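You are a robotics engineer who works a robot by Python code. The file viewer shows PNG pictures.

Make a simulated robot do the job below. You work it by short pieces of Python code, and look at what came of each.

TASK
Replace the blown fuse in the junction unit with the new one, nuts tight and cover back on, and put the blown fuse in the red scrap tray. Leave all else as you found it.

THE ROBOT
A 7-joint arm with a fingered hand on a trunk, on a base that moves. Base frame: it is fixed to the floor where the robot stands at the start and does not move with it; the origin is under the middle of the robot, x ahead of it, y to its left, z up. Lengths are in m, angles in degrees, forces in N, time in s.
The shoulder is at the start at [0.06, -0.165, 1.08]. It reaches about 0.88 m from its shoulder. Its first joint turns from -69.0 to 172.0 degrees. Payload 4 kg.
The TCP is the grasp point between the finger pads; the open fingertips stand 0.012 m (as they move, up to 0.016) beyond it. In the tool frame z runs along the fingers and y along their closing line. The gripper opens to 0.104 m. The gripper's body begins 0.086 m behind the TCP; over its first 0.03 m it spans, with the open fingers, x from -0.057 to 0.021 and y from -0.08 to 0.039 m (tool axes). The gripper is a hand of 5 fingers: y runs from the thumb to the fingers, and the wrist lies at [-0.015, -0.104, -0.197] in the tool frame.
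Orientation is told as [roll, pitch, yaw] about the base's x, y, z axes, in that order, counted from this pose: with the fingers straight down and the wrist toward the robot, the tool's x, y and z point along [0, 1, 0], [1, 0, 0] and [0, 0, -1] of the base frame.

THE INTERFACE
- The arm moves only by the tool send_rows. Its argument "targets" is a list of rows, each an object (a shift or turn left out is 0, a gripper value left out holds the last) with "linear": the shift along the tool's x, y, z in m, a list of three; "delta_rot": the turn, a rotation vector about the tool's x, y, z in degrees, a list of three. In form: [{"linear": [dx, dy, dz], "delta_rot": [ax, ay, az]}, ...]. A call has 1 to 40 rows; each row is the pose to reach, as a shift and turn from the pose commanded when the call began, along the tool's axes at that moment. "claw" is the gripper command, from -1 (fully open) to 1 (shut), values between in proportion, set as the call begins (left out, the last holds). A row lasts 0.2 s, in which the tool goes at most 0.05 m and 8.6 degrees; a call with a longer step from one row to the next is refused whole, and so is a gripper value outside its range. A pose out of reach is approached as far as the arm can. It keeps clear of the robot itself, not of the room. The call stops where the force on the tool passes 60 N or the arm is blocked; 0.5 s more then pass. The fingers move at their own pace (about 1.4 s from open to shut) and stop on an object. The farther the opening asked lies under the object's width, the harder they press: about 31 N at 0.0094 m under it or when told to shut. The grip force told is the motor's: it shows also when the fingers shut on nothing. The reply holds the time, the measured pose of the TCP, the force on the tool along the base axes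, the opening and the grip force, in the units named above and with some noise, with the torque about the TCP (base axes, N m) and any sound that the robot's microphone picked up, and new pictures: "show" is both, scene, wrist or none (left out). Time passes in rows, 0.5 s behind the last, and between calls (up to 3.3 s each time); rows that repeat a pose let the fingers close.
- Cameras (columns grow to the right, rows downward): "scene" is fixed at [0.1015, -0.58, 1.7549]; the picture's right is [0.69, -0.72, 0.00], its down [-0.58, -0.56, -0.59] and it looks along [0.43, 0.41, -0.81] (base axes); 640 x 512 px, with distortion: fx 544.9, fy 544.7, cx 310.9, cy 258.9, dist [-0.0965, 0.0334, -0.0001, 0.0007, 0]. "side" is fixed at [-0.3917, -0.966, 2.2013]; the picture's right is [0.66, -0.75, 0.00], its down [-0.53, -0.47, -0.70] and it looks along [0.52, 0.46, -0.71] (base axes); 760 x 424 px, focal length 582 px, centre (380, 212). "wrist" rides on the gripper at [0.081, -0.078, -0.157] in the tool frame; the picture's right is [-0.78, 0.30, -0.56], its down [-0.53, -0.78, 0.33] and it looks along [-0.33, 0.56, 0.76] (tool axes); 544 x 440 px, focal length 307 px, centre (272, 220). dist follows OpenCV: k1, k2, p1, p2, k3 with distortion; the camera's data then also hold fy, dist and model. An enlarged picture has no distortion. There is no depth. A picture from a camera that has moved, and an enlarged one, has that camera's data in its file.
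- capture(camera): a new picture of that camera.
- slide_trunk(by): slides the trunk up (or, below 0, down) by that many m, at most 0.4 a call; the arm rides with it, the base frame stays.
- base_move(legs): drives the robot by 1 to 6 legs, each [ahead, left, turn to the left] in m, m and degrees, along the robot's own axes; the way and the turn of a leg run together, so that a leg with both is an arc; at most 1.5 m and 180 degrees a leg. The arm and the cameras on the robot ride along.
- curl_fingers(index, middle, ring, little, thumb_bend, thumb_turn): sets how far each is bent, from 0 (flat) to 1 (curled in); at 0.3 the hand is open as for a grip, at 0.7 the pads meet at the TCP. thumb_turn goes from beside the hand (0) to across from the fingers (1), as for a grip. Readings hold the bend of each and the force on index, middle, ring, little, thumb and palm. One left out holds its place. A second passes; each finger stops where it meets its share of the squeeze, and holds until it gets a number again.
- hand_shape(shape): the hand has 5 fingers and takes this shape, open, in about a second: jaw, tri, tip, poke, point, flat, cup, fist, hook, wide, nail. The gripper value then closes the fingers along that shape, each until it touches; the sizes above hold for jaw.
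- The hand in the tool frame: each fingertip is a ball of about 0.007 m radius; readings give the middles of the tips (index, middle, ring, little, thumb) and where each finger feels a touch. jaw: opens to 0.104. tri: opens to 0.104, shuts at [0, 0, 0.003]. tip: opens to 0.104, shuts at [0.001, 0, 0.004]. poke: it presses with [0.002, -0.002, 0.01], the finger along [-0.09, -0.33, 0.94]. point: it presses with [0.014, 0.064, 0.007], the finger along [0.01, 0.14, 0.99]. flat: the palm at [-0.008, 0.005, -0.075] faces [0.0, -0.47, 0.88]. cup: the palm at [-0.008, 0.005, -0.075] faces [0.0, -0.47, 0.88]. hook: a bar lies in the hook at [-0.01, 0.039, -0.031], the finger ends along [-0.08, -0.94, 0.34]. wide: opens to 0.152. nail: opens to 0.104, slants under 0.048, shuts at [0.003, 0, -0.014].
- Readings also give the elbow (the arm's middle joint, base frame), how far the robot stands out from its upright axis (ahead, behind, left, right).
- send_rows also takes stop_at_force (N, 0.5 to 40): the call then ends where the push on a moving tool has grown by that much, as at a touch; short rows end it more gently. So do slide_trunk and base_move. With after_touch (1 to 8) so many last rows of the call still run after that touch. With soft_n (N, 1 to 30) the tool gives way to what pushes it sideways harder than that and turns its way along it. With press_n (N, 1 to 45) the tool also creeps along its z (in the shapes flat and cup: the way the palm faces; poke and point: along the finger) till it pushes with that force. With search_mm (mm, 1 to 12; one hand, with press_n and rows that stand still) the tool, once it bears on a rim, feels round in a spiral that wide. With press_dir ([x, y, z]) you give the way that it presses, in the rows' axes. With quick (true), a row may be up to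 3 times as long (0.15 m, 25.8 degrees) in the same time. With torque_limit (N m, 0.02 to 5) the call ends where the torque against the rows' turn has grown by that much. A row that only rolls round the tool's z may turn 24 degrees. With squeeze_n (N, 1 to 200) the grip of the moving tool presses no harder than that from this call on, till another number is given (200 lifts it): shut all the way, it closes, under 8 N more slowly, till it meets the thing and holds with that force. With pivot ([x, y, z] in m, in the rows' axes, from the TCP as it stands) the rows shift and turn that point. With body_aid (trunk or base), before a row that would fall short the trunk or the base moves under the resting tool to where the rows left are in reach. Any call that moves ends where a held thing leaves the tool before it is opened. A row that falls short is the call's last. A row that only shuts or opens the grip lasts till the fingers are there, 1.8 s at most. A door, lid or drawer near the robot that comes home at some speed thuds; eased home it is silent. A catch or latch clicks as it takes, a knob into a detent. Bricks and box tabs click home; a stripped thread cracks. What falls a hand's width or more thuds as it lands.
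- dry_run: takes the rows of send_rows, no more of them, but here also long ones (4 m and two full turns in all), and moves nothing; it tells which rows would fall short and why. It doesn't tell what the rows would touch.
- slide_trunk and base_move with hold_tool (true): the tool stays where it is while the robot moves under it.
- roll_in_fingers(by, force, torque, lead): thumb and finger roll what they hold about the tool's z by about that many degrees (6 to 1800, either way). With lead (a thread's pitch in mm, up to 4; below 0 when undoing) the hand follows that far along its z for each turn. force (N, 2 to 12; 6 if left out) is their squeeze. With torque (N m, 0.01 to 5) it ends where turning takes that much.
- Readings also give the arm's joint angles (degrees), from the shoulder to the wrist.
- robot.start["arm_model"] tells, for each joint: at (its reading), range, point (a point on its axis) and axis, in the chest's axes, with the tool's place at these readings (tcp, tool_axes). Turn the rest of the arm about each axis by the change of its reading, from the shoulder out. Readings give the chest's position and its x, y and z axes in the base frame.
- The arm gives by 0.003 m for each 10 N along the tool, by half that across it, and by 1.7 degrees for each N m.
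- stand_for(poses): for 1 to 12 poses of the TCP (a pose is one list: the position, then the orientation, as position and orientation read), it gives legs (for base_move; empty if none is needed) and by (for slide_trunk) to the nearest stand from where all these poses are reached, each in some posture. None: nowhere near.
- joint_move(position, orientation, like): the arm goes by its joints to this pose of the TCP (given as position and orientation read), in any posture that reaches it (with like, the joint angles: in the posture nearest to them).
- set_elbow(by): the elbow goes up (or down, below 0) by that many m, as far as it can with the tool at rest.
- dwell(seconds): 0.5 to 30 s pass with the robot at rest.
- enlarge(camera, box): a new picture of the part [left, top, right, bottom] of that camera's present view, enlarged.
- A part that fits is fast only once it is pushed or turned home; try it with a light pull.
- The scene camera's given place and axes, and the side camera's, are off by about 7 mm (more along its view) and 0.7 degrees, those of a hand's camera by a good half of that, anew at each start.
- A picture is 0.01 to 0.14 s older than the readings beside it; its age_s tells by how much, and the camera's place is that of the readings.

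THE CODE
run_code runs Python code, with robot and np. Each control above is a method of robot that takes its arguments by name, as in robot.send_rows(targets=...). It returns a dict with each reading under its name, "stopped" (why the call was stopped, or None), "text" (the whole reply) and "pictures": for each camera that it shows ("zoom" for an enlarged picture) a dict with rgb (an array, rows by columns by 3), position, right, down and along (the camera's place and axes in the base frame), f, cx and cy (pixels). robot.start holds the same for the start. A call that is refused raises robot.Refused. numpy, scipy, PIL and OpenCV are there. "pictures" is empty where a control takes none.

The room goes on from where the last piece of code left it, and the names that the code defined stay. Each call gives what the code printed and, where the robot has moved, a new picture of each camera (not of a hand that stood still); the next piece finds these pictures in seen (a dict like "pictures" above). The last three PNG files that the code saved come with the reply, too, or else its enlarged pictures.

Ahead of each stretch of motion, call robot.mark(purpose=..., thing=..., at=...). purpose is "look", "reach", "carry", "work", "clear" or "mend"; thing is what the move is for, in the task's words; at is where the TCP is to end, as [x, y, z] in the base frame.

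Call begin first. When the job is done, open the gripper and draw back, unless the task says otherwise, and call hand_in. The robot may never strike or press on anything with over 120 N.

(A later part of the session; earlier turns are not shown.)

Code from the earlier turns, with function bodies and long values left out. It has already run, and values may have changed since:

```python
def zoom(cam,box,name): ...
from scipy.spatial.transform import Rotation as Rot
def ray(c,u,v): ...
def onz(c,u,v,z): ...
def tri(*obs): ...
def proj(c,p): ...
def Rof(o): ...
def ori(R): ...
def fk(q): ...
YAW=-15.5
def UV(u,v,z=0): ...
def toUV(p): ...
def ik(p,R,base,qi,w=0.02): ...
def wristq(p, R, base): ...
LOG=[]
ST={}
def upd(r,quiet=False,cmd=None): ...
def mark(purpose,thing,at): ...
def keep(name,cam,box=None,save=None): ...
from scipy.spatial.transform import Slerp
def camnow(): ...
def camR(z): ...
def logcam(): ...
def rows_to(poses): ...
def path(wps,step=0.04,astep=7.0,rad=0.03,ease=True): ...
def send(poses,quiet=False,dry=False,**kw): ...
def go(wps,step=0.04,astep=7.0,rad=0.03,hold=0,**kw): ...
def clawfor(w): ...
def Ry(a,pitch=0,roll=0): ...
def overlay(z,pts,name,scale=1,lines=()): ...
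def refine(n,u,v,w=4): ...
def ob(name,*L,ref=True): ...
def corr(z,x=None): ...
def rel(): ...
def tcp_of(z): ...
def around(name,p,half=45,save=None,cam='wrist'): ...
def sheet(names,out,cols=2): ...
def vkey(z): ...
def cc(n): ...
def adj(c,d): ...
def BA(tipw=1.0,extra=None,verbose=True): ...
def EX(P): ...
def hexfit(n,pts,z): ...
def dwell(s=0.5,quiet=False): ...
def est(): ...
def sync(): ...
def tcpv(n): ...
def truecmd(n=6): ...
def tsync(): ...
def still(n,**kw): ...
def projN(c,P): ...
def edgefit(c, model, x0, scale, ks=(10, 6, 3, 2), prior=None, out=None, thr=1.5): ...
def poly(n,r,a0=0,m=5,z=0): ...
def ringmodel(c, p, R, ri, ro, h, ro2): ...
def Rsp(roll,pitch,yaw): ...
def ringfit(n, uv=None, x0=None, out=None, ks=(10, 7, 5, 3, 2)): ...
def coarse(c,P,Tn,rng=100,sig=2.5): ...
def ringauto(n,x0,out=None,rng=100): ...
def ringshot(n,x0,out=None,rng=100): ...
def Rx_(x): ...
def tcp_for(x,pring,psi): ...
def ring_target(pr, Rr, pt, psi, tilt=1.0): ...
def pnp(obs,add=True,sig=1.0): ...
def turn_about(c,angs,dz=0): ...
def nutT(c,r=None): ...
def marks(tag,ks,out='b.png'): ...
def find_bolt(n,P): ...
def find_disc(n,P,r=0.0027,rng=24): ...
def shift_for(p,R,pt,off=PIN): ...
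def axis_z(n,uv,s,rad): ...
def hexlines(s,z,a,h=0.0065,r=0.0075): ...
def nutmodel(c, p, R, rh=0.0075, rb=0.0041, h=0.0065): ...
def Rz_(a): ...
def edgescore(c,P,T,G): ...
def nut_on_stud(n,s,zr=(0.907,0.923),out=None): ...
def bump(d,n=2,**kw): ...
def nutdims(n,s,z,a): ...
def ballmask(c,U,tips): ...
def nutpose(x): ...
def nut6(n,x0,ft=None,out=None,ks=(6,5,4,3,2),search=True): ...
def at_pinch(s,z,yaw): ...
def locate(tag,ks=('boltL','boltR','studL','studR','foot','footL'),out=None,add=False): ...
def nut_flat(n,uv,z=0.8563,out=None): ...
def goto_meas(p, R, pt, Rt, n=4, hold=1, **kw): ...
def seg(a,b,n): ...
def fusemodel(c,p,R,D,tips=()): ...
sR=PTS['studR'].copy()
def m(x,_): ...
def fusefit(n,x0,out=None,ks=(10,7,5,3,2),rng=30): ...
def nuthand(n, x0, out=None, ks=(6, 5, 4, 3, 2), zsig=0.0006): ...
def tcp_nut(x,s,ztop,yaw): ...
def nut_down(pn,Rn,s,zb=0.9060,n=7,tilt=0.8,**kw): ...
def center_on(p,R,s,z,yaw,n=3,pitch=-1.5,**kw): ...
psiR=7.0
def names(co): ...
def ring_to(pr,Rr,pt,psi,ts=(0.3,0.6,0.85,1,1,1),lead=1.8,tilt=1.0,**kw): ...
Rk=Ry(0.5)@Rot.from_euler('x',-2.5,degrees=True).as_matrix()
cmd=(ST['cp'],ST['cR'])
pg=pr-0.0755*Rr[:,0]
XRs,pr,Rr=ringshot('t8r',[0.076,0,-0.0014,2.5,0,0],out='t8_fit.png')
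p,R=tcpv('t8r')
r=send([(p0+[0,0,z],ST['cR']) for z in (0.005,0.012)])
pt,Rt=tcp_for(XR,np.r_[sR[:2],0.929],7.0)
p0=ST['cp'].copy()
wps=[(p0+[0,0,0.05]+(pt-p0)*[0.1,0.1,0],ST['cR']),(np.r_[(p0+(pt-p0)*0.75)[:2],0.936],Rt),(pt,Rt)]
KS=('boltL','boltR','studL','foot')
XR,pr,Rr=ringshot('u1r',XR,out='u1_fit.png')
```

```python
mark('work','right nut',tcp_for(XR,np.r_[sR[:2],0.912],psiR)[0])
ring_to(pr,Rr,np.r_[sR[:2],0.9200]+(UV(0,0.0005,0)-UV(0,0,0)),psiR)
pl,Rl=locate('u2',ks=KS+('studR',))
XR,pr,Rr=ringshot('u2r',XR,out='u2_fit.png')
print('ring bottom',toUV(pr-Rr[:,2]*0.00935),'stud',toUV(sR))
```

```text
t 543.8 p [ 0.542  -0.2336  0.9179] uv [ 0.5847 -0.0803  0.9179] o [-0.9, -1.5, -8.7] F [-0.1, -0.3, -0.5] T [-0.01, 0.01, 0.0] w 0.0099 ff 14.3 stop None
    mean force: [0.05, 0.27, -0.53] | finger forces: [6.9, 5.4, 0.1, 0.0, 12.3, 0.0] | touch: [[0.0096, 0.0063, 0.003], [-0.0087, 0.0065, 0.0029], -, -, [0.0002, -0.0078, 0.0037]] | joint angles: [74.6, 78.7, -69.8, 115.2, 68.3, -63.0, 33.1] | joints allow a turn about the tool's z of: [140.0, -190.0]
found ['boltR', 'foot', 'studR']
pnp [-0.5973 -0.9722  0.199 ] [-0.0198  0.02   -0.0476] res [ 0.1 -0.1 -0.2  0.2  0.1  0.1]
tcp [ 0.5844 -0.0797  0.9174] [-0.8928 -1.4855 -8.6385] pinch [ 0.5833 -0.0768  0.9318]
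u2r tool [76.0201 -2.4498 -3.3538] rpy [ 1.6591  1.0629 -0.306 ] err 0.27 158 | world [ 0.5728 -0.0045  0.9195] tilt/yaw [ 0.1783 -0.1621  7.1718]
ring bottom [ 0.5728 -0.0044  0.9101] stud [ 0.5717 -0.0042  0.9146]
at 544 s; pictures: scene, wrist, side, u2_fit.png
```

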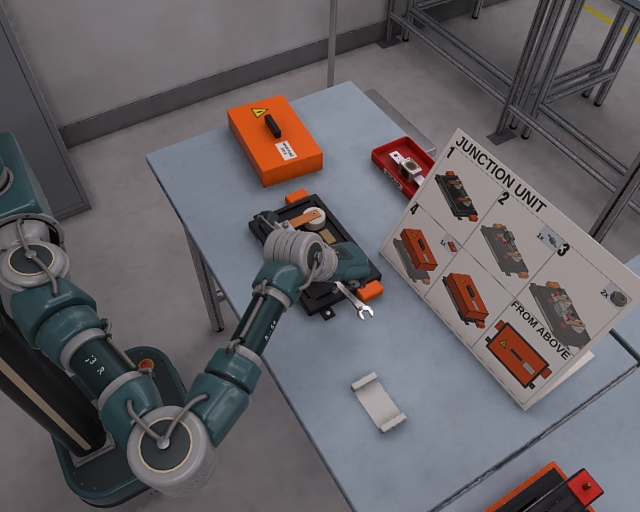

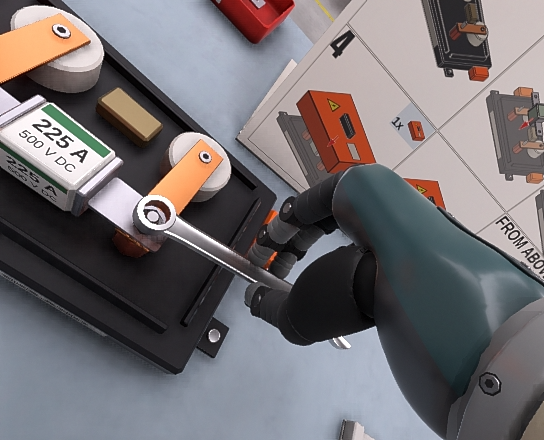

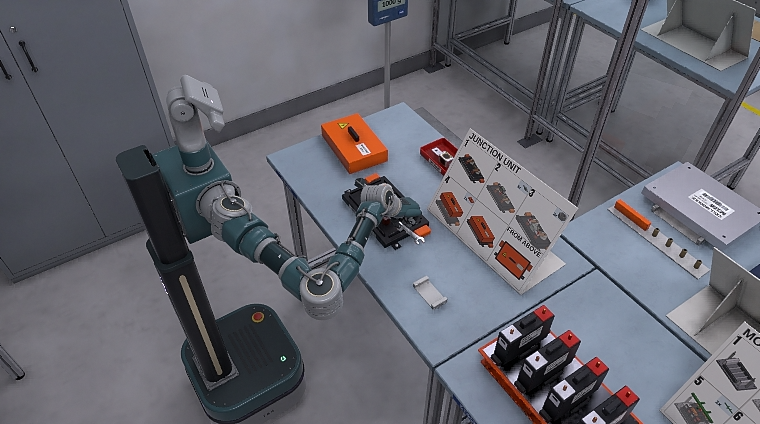

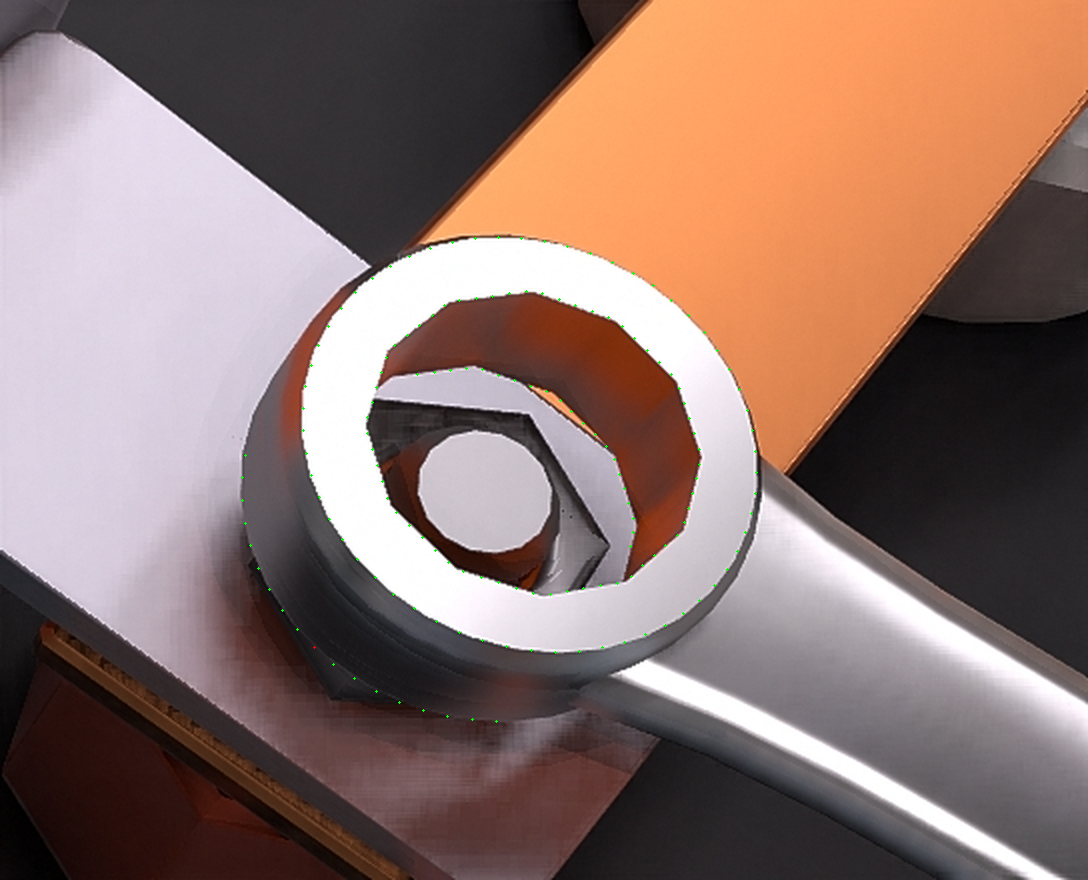

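```python
tgt=np.r_[sR[:2],0.9160]+(UV(0,0.0002,0)-UV(0,0,0))
dd=tgt-pr;pa=ST['cp'].copy();Ra=ST['cR'].copy()
send([(pa+dd*[1,1,t],Ra) for t in (0,0.1,0.5,1,1)])
pl,Rl=locate('u3',ks=KS+('studR',))
XR,pr,Rr=ringshot('u3r',XR,out='u3_fit.png')
print('ring bottom',toUV(pr-Rr[:,2]*0.00935),'stud',toUV(sR))
```

```text
t 545.0 p [ 0.5408 -0.233   0.9132] uv [ 0.5834 -0.08    0.9132] o [-0.9, -1.5, -8.6] F [0.2, -0.6, -0.7] T [0.02, -0.02, 0.0] w 0.0099 ff 13.2 stop None
    finger forces: [7.0, 5.2, 0.0, 0.0, 12.3, 0.0] | touch: [[0.0093, 0.0063, 0.0034], [-0.0096, 0.0064, 0.0037], -, -, [0.0011, -0.0073, 0.003]] | joint angles: [74.1, 78.8, -70.0, 115.5, 67.9, -62.5, 33.5] | joints allow a turn about the tool's z of: [140.0, -190.0]
found ['boltR', 'foot', 'studR']
pnp [-0.4992 -0.2385  0.0234] [ 0.0532  0.009  -0.1336] res [ 0.4 -0.2 -1.   0.3  0.3  0.1]
tcp [ 0.5834 -0.079   0.9134] [-0.9252 -1.4885 -8.6121] pinch [ 0.5823 -0.076   0.9278]
u3r tool [75.7173 -2.3751 -6.5835] rpy [ 2.1433  3.633  -0.4721] err 0.31 152 | world [ 0.5718 -0.004   0.9186] tilt/yaw [ 0.6609 -2.6947  7.4298]
ring bottom [ 0.5716 -0.0036  0.9093] stud [ 0.5717 -0.0042  0.9146]
at 545 s; pictures: scene, wrist, side, u3_fit.png
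```

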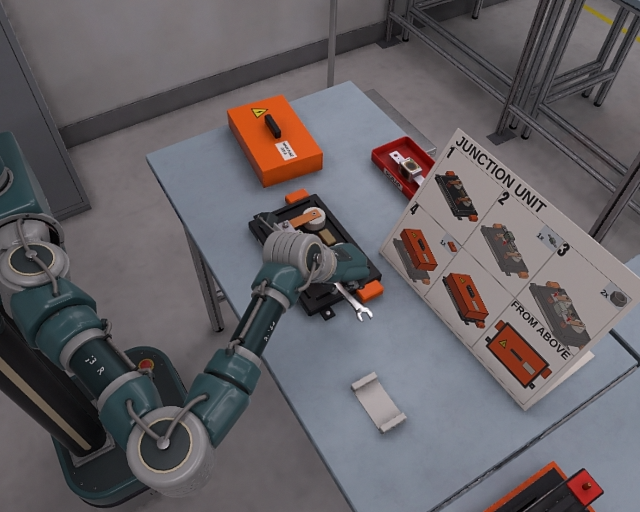

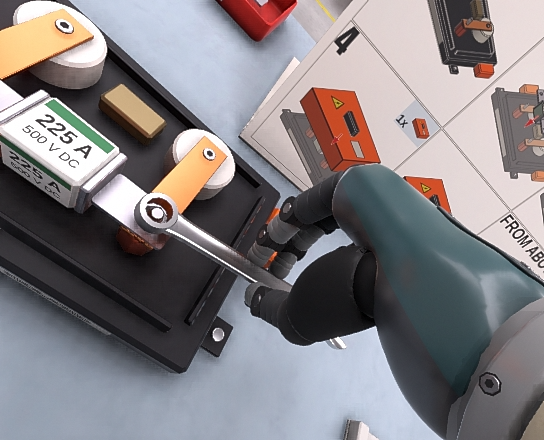

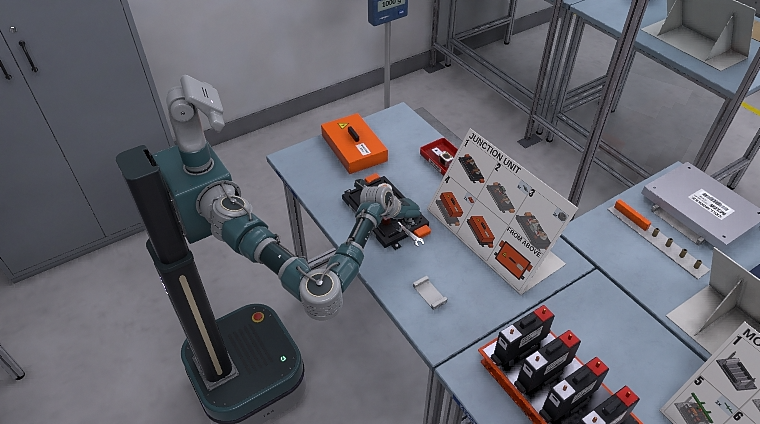

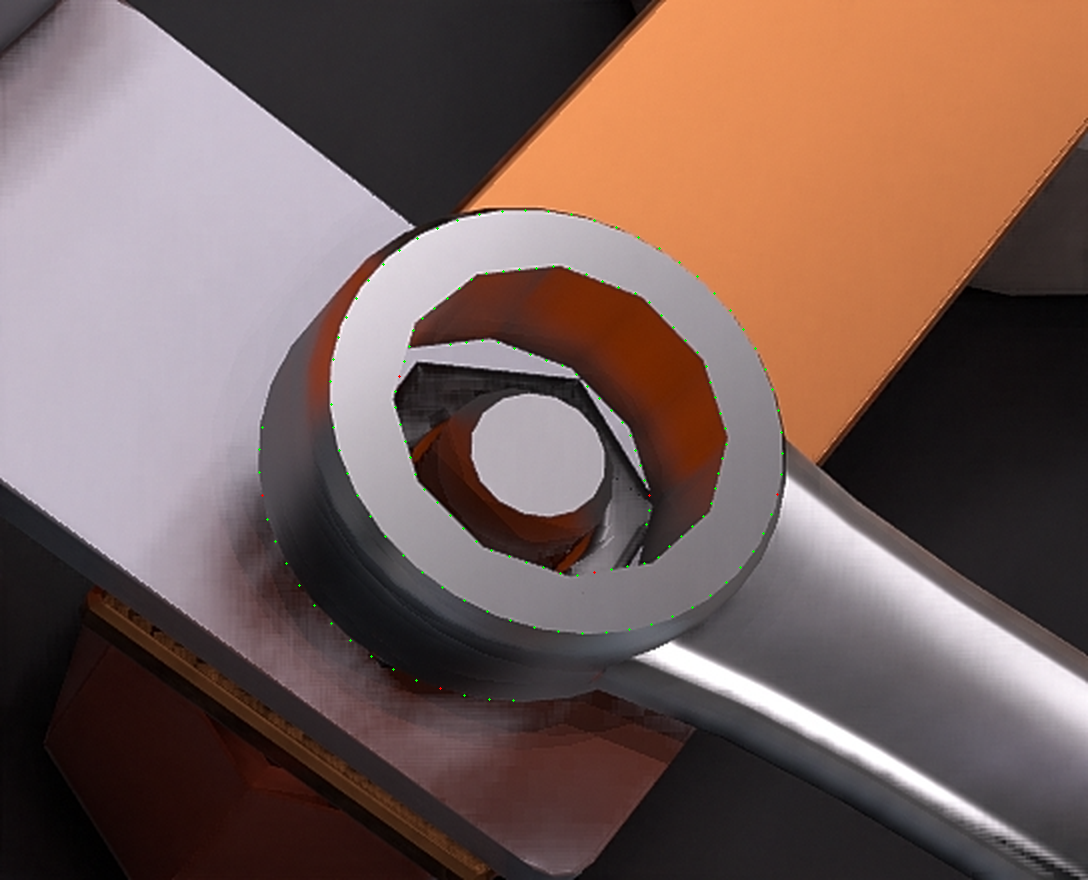

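```python
pb=pr-Rr[:,2]*0.00935
tp,tR=ring_target(pb,Rr,np.r_[sR[:2],0.9075]+(UV(0,-0.0001,0)-UV(0,0,0)),psiR)
pa=ST['cp'].copy();Ra=ST['cR'].copy();s_=Slerp([0,1],Rot.from_matrix([Ra,tR]))
send([(pa+(tp-pa)*t,s_(t).as_matrix()) for t in (0.5,1,1,1)])
pl,Rl=locate('u4',ks=KS+('studR',))
XR,pr,Rr=ringshot('u4r',XR,out='u4_fit.png')
print('ring bottom',toUV(pr-Rr[:,2]*0.00935),'stud',toUV(sR))
```

```text
t 545.9 p [ 0.5407 -0.2326  0.9157] uv [ 0.5832 -0.0796  0.9157] o [-3.4, -2.3, -8.9] F [-0.1, 0.2, -1.3] T [-0.01, 0.03, -0.01] w 0.0099 ff 14.0 stop None
    mean force: [-0.31, -0.12, -0.54] | finger forces: [7.2, 5.1, 0.0, 0.1, 12.3, 0.0] | touch: [[0.009, 0.0052, 0.0023], [-0.0093, 0.0068, 0.0043], -, -, [0.001, -0.0074, 0.0034]] | joint angles: [74.2, 78.8, -70.1, 117.1, 64.7, -63.7, 35.0] | joints allow a turn about the tool's z of: [140.0, -190.0]
found ['boltR', 'foot', 'studR']
pnp [-0.1615 -0.0972 -0.2212] [ 0.0433 -0.0128 -0.0212] res [ 0.1 -0.3 -0.5 -0.1  0.2  0.3]
tcp [ 0.5824 -0.0798  0.9153] [-3.3527 -2.3029 -8.8888] pinch [ 0.581  -0.0763  0.9296]
u4r tool [75.6983 -1.6878 -7.3208] rpy [2.1186 4.2133 0.0034] err 0.4 158 | world [ 0.5718 -0.0045  0.9181] tilt/yaw [-0.1848 -0.8601  6.6423]
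ring bottom [ 0.5718 -0.0044  0.9088] stud [ 0.5717 -0.0042  0.9146]
at 546 s; pictures: scene, wrist, side, u4_fit.png
```

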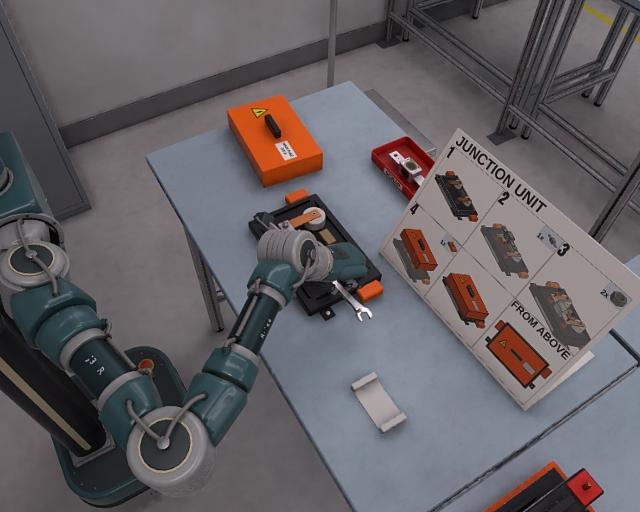

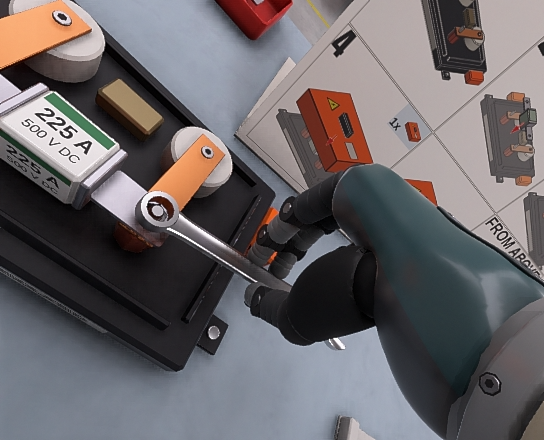

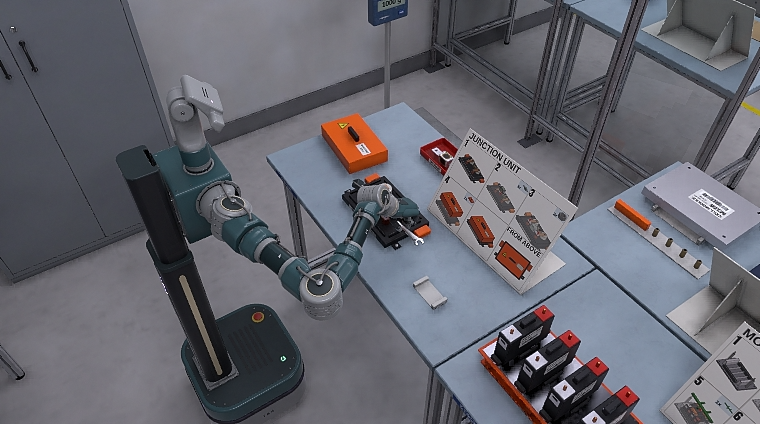

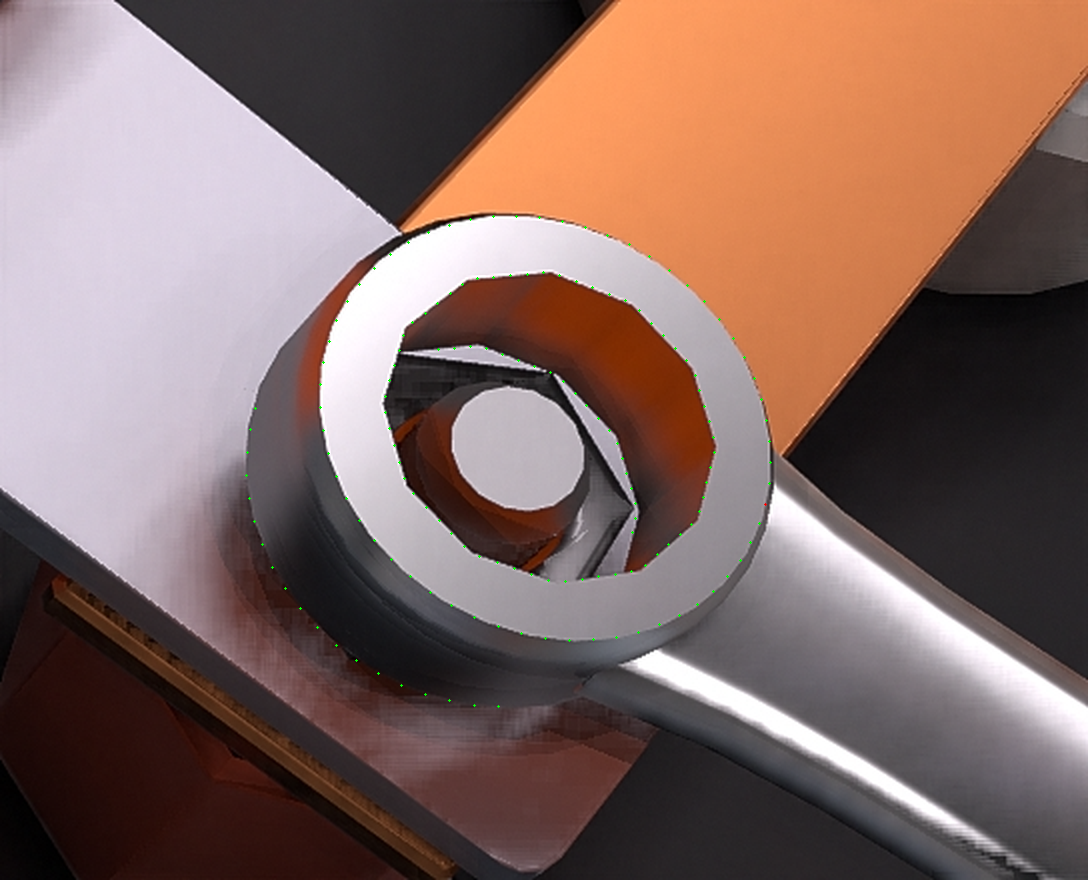

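```python
pb=pr-Rr[:,2]*0.00935
tp,tR=ring_target(pb,Rr,np.r_[sR[:2],0.9058],psiR)
pa=ST['cp'].copy();Ra=ST['cR'].copy();s_=Slerp([0,1],Rot.from_matrix([Ra,tR]))
send([(pa+(tp-pa)*t,s_(t).as_matrix()) for t in (0.5,1,1)])
pl,Rl=locate('u5',ks=KS+('studR',))
XR,pr,Rr=ringshot('u5r',XR,out='u5_fit.png')
print('ring bottom',toUV(pr-Rr[:,2]*0.00935),'stud',toUV(sR))
```

```text
t 546.6 p [ 0.5412 -0.2324  0.9139] uv [ 0.5836 -0.0793  0.9139] o [-4.2, -2.0, -8.8] F [0.8, -1.0, -0.5] T [0.03, -0.02, 0.0] w 0.0099 ff 14.4 stop None
    finger forces: [7.3, 4.6, 0.0, 0.0, 12.3, 0.0] | touch: [[0.0094, 0.0057, 0.0022], [-0.0089, 0.0058, 0.0039], -, -, [0.0005, -0.0076, 0.0033]] | joint angles: [74.1, 78.4, -70.2, 117.3, 63.8, -64.5, 35.2] | joints allow a turn about the tool's z of: [140.0, -190.0]
found ['boltR', 'foot', 'studR']
pnp [-0.3722  0.0882  0.0652] [ 0.0203  0.0128 -0.0397] res [ 0.2 -0.  -0.3  0.2  0.  -0.1]
tcp [ 0.5822 -0.0798  0.9135] [-4.103  -2.0308 -8.8188] pinch [ 0.5809 -0.0761  0.9277]
u5r tool [75.223  -1.1151 -9.8671] rpy [2.5977 6.2857 0.4664] err 0.4 158 | world [ 0.5722 -0.0047  0.9179] tilt/yaw [ 0.5321 -2.198   6.295 ]
ring bottom [ 0.572  -0.0044  0.9086] stud [ 0.5717 -0.0042  0.9146]
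at 547 s; pictures: scene, wrist, side, u5_fit.png
```

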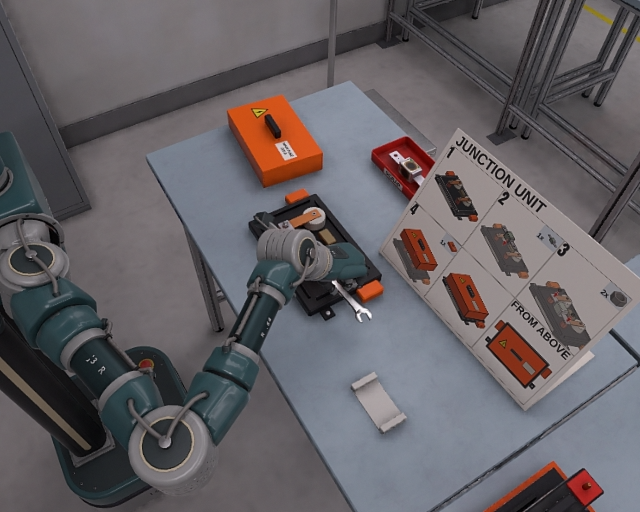

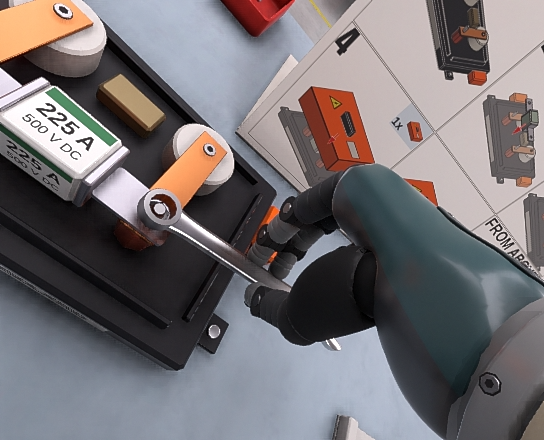

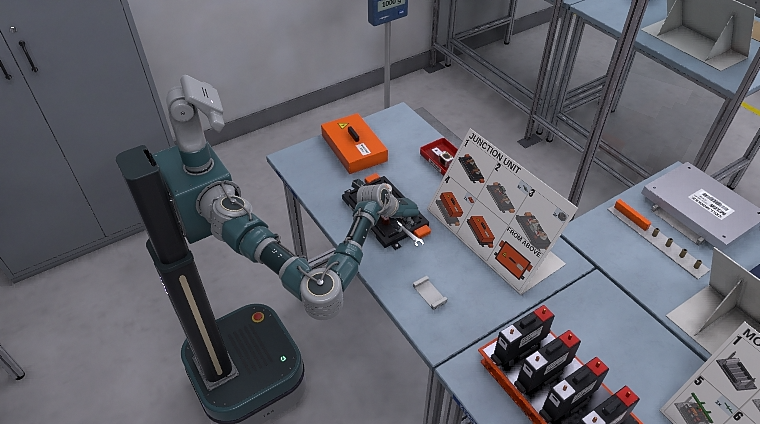

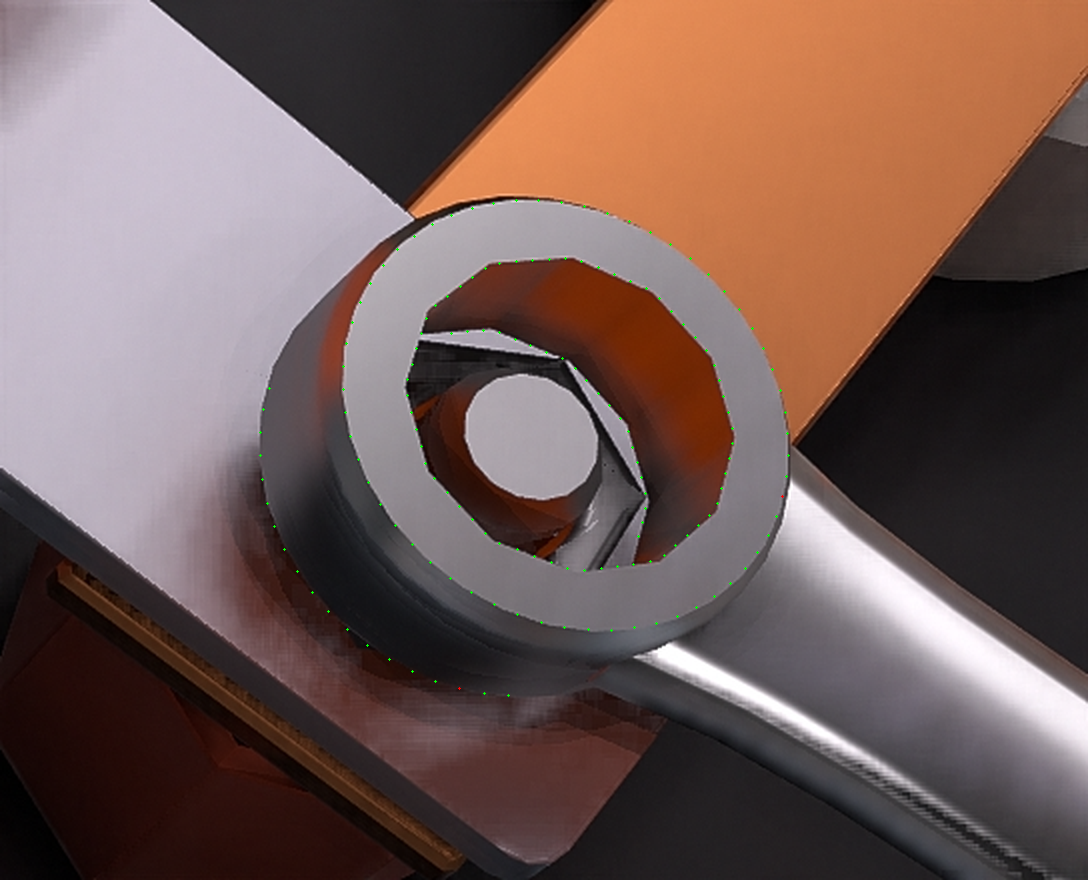

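```python
for l in LOG:
    if 36<l['clock']<70:
        print(l['clock'],toUV(l['position']),l['orientation'],'psi~',round(l['orientation'][2]-YAW-7,1),'F',l['wrist_force'],'T',l['torque'],(l['stopped'] or '')[:25])
for n_ in ('w20r','w21r','w22r','w23r','w24r','w25r','w26r','w27r','w28r','w29r','w30r','w31r','w32r','w33r'):
    try: ringauto(n_,[0.0737,0.010,-0.010,4,6,7])
    except Exception as e: print(n_,e)
```

```text
36.1 [ 0.5366 -0.2885  0.8708] [0.2, -0.1, -14.5] psi~ -6.0 F [-0.1, 0.3, 0.1] T [-0.02, 0.02, 0.07] 
37.9 [ 0.536  -0.2876  0.9315] [0.2, -0.1, -14.5] psi~ -6.0 F [0.3, 0.3, -1.0] T [-0.01, 0.0, -0.02] 
40.1 [ 0.5386 -0.0714  0.9304] [-6.4, -3.2, -32.6] psi~ -24.1 F [0.5, -0.4, -0.4] T [-0.02, 0.02, -0.01] 
41.5 [ 0.5417 -0.0714  0.9188] [-6.1, -4.2, -32.0] psi~ -23.5 F [-0.2, 0.1, -1.3] T [0.04, 0.01, 0.0] 
43.3 [ 0.5408 -0.0719  0.907 ] [-6.1, -4.2, -32.0] psi~ -23.5 F [0.6, -0.8, -0.4] T [0.03, -0.01, -0.01] 
45.1 [ 0.5486 -0.0763  0.9078] [-6.0, -4.0, -25.7] psi~ -17.2 F [-0.5, -1.2, 0.1] T [0.02, -0.02, -0.05] 
47.1 [ 0.5595 -0.0786  0.9071] [-5.9, -4.1, -17.9] psi~ -9.4 F [0.2, -3.6, -1.3] T [-0.01, -0.03, -0.11] 
49.6 [ 0.5924 -0.0761  0.9082] [-6.1, -4.5, 7.0] psi~ 15.5 F [0.6, -2.9, 0.0] T [0.0, 0.0, -0.08] 
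51.0 [ 0.5919 -0.0774  0.9351] [-5.6, -4.3, 7.0] psi~ 15.5 F [0.7, -0.3, -0.3] T [0.02, -0.03, -0.01] 
54.7 [0.4939 0.1004 0.931 ] [-7.1, -2.4, -92.7] psi~ -84.2 F [1.0, -0.3, -0.9] T [0.02, -0.02, 0.01] 
55.8 [0.4995 0.0989 0.9211] [-7.1, -2.5, -92.1] psi~ -83.6 F [-0.6, -0.6, -0.7] T [0.01, 0.03, 0.0] 
57.4 [0.4968 0.099  0.911 ] [-7.1, -2.4, -91.6] psi~ -83.1 F [-2.1, 0.5, 0.5] T [0.04, 0.01, -0.02] 
60.1 [0.4993 0.0873 0.9105] [-7.2, -2.5, -81.7] psi~ -73.2 F [1.4, -0.5, -0.8] T [0.01, 0.0, 0.0] stopped in row 11: the fo
62.5 [0.5111 0.0642 0.9105] [-7.3, -2.3, -61.6] psi~ -53.1 F [0.9, -0.1, -0.9] T [0.0, -0.02, -0.06] 
63.9 [0.5125 0.0634 0.9415] [-7.4, -2.2, -61.4] psi~ -52.9 F [-0.1, 0.3, -1.0] T [-0.01, -0.04, 0.0] 
67.6 [ 0.5364 -0.2868  0.8876] [-6.4, -2.2, -7.0] psi~ 1.5 F [0.1, 0.5, -0.7] T [0.0, -0.03, 0.0] 
69.7 [ 0.5362 -0.288   0.8719] [-7.2, -2.3, -8.8] psi~ -0.3 F [-0.6, -0.9, 0.3] T [0.0, 0.0, 0.0] stopped in row 6: the for
w20r tool [74.4333  9.6649 -9.8758] rpy [5.1305 5.8398 6.23  ] err 0.45 157 | world [ 0.5436 -0.2143  0.9412] tilt/yaw [ 5.0315 -6.106  -5.2226]
w21r tool [74.0286 11.325  -9.3525] rpy [4.8685 5.4864 7.5829] err 0.27 155 | world [ 0.5709 -0.0043  0.9328] tilt/yaw [  0.8507   0.3627 -24.5848]
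w22r tool [ 73.7548  10.9001 -10.5341] rpy [4.7423 6.2668 7.1694] err 0.32 150 | world [ 0.5717 -0.0044  0.9228] tilt/yaw [ -0.0569  -0.7045 -23.5288]
w23r tool [ 73.2115  10.2707 -13.806 ] rpy [5.8026 7.801  7.6407] err 0.17 139 | world [ 0.5719 -0.0043  0.9135] tilt/yaw [  0.8054  -2.3009 -23.9726]
w24r tool [ 73.1133  10.4604 -13.246 ] rpy [6.0733 7.2889 7.8382] err 0.15 144 | world [ 0.5715 -0.0041  0.9134] tilt/yaw [  1.2816  -1.7247 -17.8648]
w25r tool [ 73.5952  10.0198 -12.6009] rpy [6.1941 7.3157 7.3346] err 0.2 141 | world [ 0.571  -0.004   0.9129] tilt/yaw [ 1.3049 -1.8579 -9.5561]
w26r tool [ 73.6387   9.2065 -12.7869] rpy [5.7899 7.5818 6.9649] err 0.22 136 | world [ 0.571  -0.0045  0.9131] tilt/yaw [ 0.5616 -2.1185 15.7547]
w27r tool [ 74.1797   8.4794 -10.2228] rpy [3.8106 6.4253 6.2876] err 0.27 157 | world [ 0.5693 -0.0045  0.9392] tilt/yaw [-1.1282 -1.3456 16.4899]
w28r tool [ 73.7538   8.8237 -11.0238] rpy [3.4315 6.9043 6.8881] err 0.29 155 | world [0.5684 0.1071 0.9339] tilt/yaw [  0.2233  -0.1688 -83.9249]
w29r tool [73.5646 10.2247 -9.4394] rpy [2.9362 5.7607 8.0885] err 0.28 153 | world [0.5725 0.1065 0.921 ] tilt/yaw [ -0.3854   0.9391 -84.6448]
w30r tool [ 73.538    8.7964 -11.1006] rpy [3.4241 6.665  7.1348] err 0.27 139 | world [0.572  0.1059 0.9129] tilt/yaw [  0.2388   0.0206 -83.2121]
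w31r tool [ 73.8349  10.1145 -10.911 ] rpy [4.3094 6.109  8.5333] err 0.13 139 | world [0.5711 0.1091 0.9126] tilt/yaw [  0.9126   0.6615 -74.5383]
w32r tool [ 73.7164  10.4255 -11.9263] rpy [4.4981 6.708  8.7971] err 0.19 140 | world [0.5715 0.107  0.9121] tilt/yaw [  1.1732   0.1751 -54.6459]
w33r tool [73.6593 10.6338 -9.4261] rpy [3.0604 5.9612 8.2312] err 0.27 156 | world [0.5727 0.1069 0.9433] tilt/yaw [ -0.2517   0.9452 -54.1308]
at 547 s; pictures: none, as the robot has not moved
```

```python
psiR=-23.0
def ring_swing(pr,Rr,pt,psi,n,hold=2,zlead=3,**kw):
    tp,tR=ring_target(pr,Rr,pt,psi);pa,Ra=ST['cp'].copy(),ST['cR'].copy()
    s_=Slerp([0,1],Rot.from_matrix([Ra,tR]));off=Ra.T@(pr-pa);ps=[]
    for i in range(1,n+1):
        t=i/n;t=t*t*(3-2*t)*0.5+t*0.5;Ri=s_(t).as_matrix();ri=pr+(np.array(pt)-pr)*[t,t,min(1,t*zlead)];ps.append((ri-Ri@off,Ri))
    return send(ps+[ps[-1]]*hold,**kw)
pb=pr-Rr[:,2]*0.00935
ring_swing(pb,Rr,np.r_[sR[:2],0.9105],psiR,7)
pl,Rl=locate('u6',ks=KS+('studR',))
XR,pr,Rr=ringshot('u6r',XR,out='u6_fit.png')
print('ring bottom',toUV(pr-Rr[:,2]*0.00935),'stud',toUV(sR))
```

```text
t 548.5 p [ 0.5046 -0.219   0.9193] uv [ 0.5448 -0.0762  0.9193] o [-6.4, -2.5, -37.8] F [0.0, 0.2, -0.3] T [0.03, -0.02, 0.0] w 0.0095 ff 13.9 stop None
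    mean force: [-0.57, 0.03, -0.6] | finger forces: [6.8, 5.0, 0.0, 0.0, 11.9, 0.1] | touch: [[0.0092, 0.006, 0.0022], [-0.0081, 0.0059, 0.0048], -, -, [0.0013, -0.0086, 0.003]] | joint angles: [78.0, 74.1, -73.5, 127.2, 50.7, -90.3, 70.9] | joints allow a turn about the tool's z of: [100.0, -230.0]
found ['boltR', 'foot', 'studR']
pnp [ 0.2629  0.3714 -0.1814] [ 0.0276 -0.0044 -0.0046] res [ 0.1  0.1 -0.1  0.1 -0.1 -0.2]
tcp [ 0.5441 -0.0761  0.9184] [ -6.3765  -2.3712 -37.8294] pinch [ 0.5448 -0.0716  0.9325]
u6r tool [75.413  -2.5463 -9.6394] rpy [ 3.6774  6.2759 -0.8123] err 0.28 154 | world [ 0.5706 -0.0048  0.9195] tilt/yaw [  1.3967   0.1333 -21.5268]
ring bottom [ 0.5703 -0.0047  0.9102] stud [ 0.5717 -0.0042  0.9146]
at 549 s; pictures: scene, wrist, side, u6_fit.png
```

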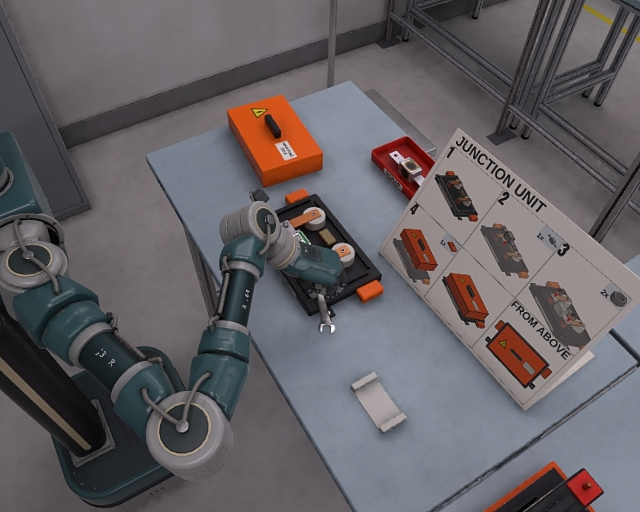

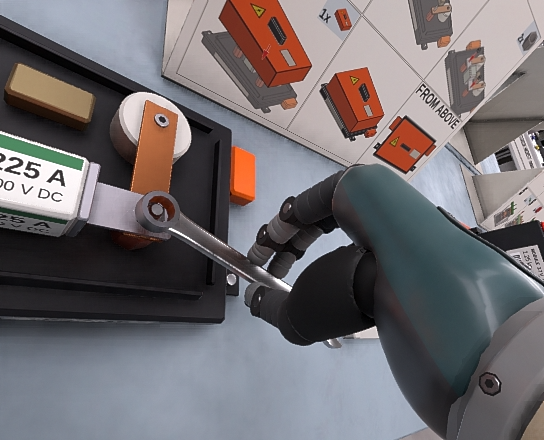

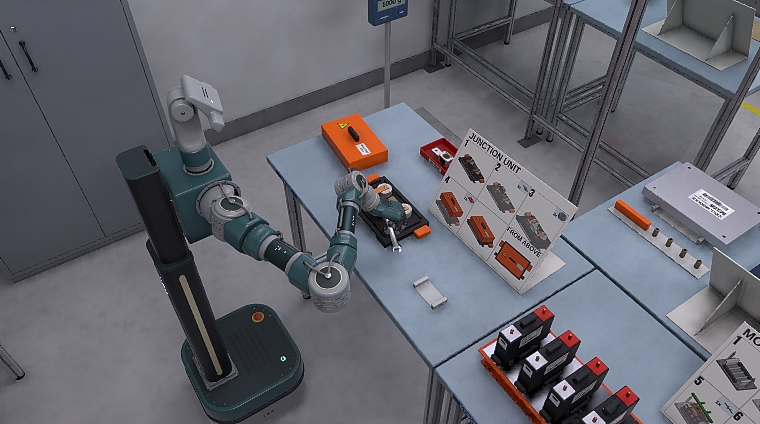

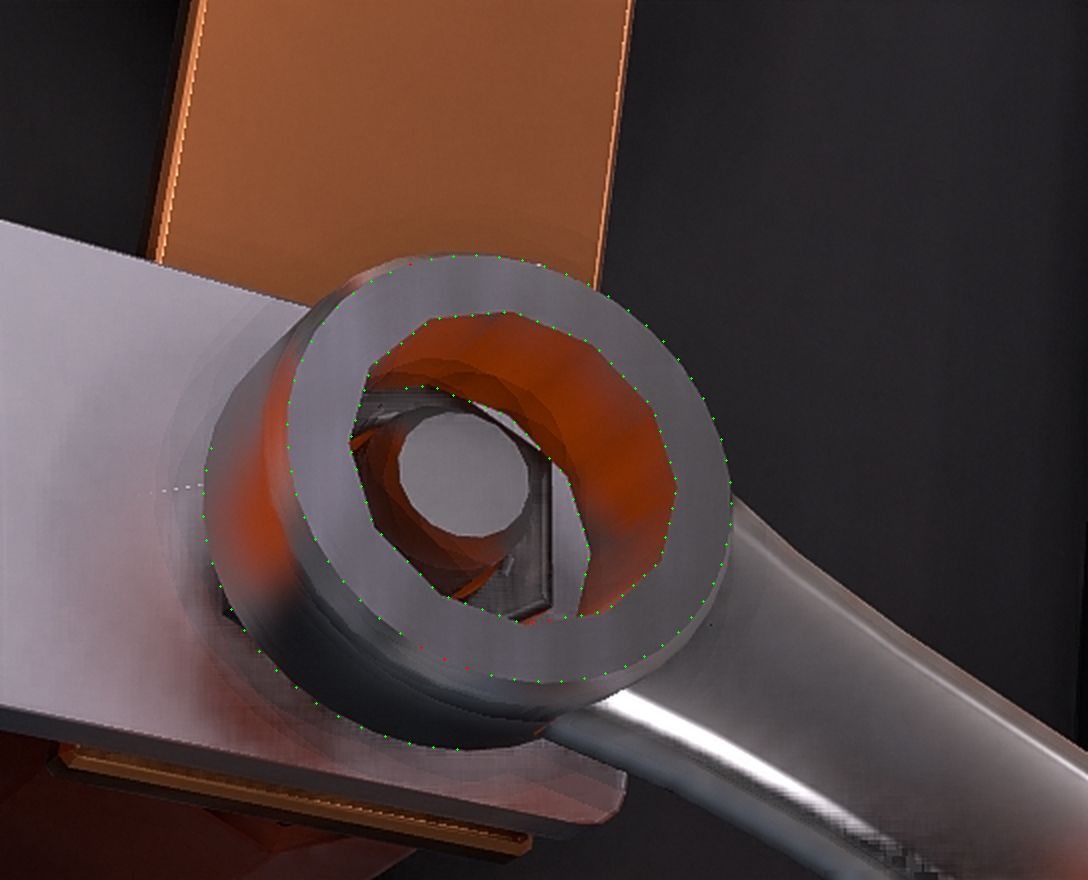

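```python
print([j['range'] for j in robot.start['arm_model']['joints']] if 'joints' in robot.start['arm_model'] else robot.start['arm_model'])
pb=pr-Rr[:,2]*0.00935
ring_to(pb,Rr,np.r_[sR[:2],0.9062],psiR,ts=(0.05,0.1,0.5,1,1),lead=10)
pl,Rl=locate('u7',ks=KS+('studR',))
XR,pr,Rr=ringshot('u7r',XR,out='u7_fit.png')
print('ring bottom',toUV(pr-Rr[:,2]*0.00935),'stud',toUV(sR))
```

```text
{'at': [123.84, -6.48, -83.35, 123.74, 91.27, -97.6, 130.12], 'range': [[-66.0, 170.0], [-23.0, 147.0], [-147.0, 147.0], [2.0, 144.0], [-164.0, 164.0], [-115.0, 115.0], [-172.0, 172.0]], 'point': [[0.058, -0.0946, 0.0], [0.058, -0.1646, 0.0001], [0.1421, -0.1531, 0.0567], [0.3352, -0.1065, 0.1893], [0.2868, -0.016, 0.1702], [0.1586, 0.1489, 0.1092], [0.1918, 0.1489, 0.0653]], 'axis': [[0.0, -1.0, 0.0003], [0.5584, -0.0003, -0.8296], [0.8243, 0.113, 0.5547], [-0.5438, -0.1148, 0.8314], [-0.589, 0.7579, -0.2806], [0.6098, 0.6446, 0.4612], [0.6036, -0.0005, -0.7973]], 'slides': [False, False, False, False, False, False, False], 'tcp': [0.2635, 0.1638, -0.0879], 'tool_axes': [[0.0001, 1.0, -0.0006], [1.0, -0.0001, 0.0022], [0.0022, -0.0006, -1.0]]}
t 549.8 p [ 0.5043 -0.2179  0.9149] uv [ 0.5442 -0.0752  0.9149] o [-6.5, -3.4, -39.5] F [-0.2, -0.2, -1.7] T [0.03, -0.01, 0.02] w 0.0095 ff 13.5 stop None
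    finger forces: [6.6, 5.0, 0.1, 0.1, 12.0, 0.1] | touch: [[0.0086, 0.0052, 0.0026], [-0.0078, 0.0063, 0.0056], -, -, [0.0017, -0.0081, 0.0033]] | joint angles: [77.3, 73.6, -73.9, 127.9, 48.6, -91.4, 73.6] | joints allow a turn about the tool's z of: [100.0, -230.0]
found ['boltR', 'studR']
pnp [-0.1652 -0.0088  0.4722] [-0.0198 -0.0284 -0.0179] res [ 0.3 -0.3 -0.2  0.3]
tcp [ 0.5441 -0.0749  0.9139] [ -6.4213  -3.4396 -39.4849] pinch [ 0.5447 -0.0704  0.9279]
u7r tool [ 75.1287  -3.0051 -11.2577] rpy [ 4.4103  7.5862 -1.2164] err 0.27 154 | world [ 0.572  -0.0043  0.9165] tilt/yaw [  1.1068  -1.0918 -22.7111]
ring bottom [ 0.5719 -0.0041  0.9071] stud [ 0.5717 -0.0042  0.9146]
at 550 s; pictures: scene, wrist, side, u7_fit.png
```

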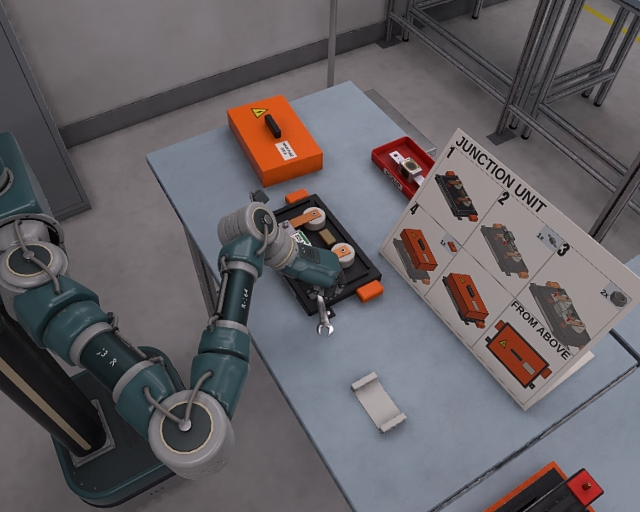

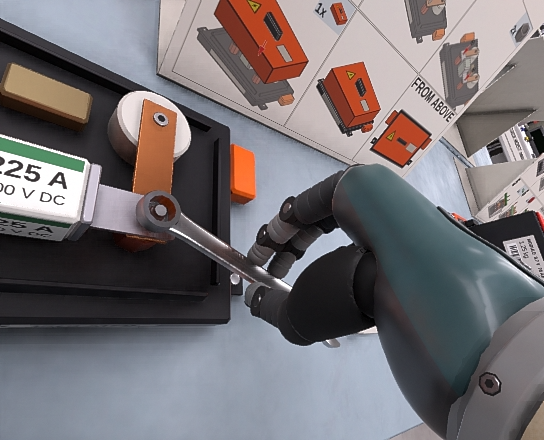

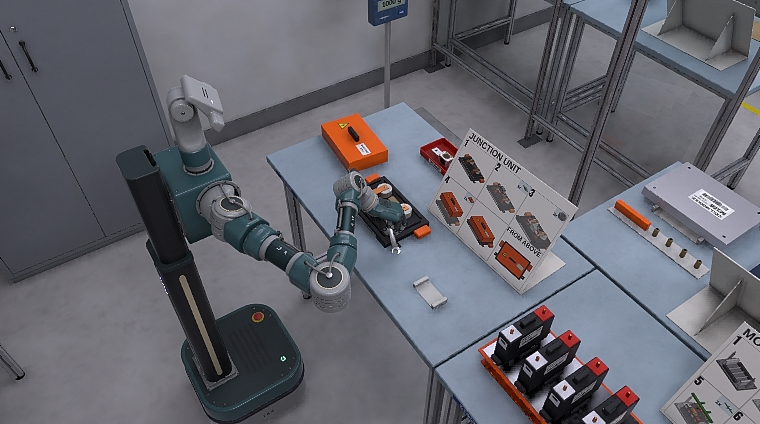

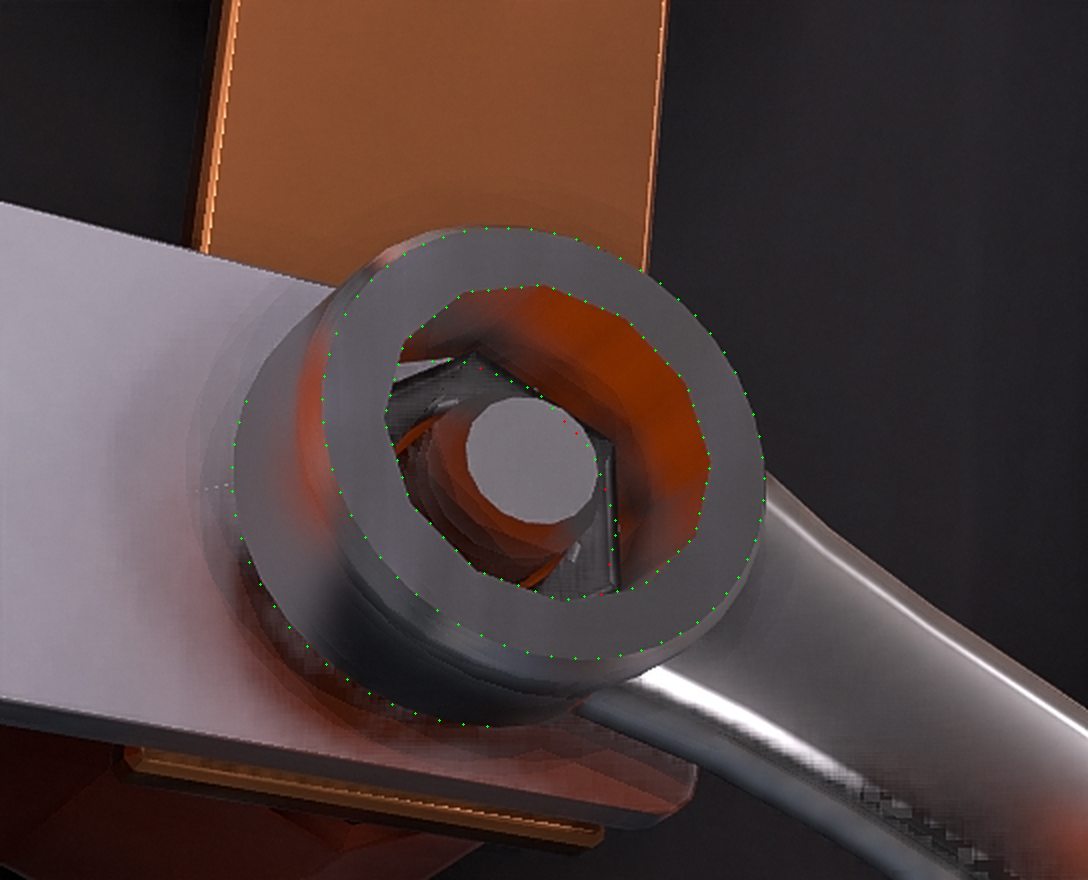

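```python
pb=pr-Rr[:,2]*0.00935
ring_to(pb,Rr,np.r_[sR[:2],0.9030],psiR,ts=(0.5,1,1),lead=2)
pl,Rl=locate('u8',ks=KS+('studR',))
XR,pr,Rr=ringshot('u8r',XR,out='u8_fit.png')
print('ring bottom',toUV(pr-Rr[:,2]*0.00935),'stud',toUV(sR))
```

```text
t 550.8 p [ 0.5047 -0.2171  0.9104] uv [ 0.5444 -0.0743  0.9104] o [-7.3, -4.8, -39.5] F [-0.6, -1.6, 0.3] T [0.03, 0.0, 0.02] w 0.0091 ff 13.9 stop None
    finger forces: [6.1, 4.4, 0.0, 0.1, 9.7, 0.1] | touch: [[0.0101, 0.0059, 0.0063], [-0.0055, 0.008, 0.0108], -, -, [0.001, -0.0056, 0.0038]] | joint angles: [76.8, 73.2, -74.5, 128.8, 46.3, -92.1, 74.5] | joints allow a turn about the tool's z of: [100.0, -240.0]
found ['boltR', 'foot']
pnp [-0.6553  0.011  -0.0927] [ 0.0088  0.0266 -0.029 ] res [ 0.  -0.  -0.   0.2]
tcp [ 0.543  -0.0743  0.9113] [ -7.2634  -4.7067 -39.5616] pinch [ 0.5435 -0.0695  0.9253]
u8r tool [76.2629 -2.1384 -6.2585] rpy [ 4.9714  8.5071 -3.2116] err 0.32 111 | world [ 0.5725 -0.0038  0.9077] tilt/yaw [  0.6772  -0.9901 -20.7925]
ring bottom [ 0.5725 -0.0036  0.8984] stud [ 0.5717 -0.0042  0.9146]
at 551 s; pictures: scene, wrist, side, u8_fit.png
```

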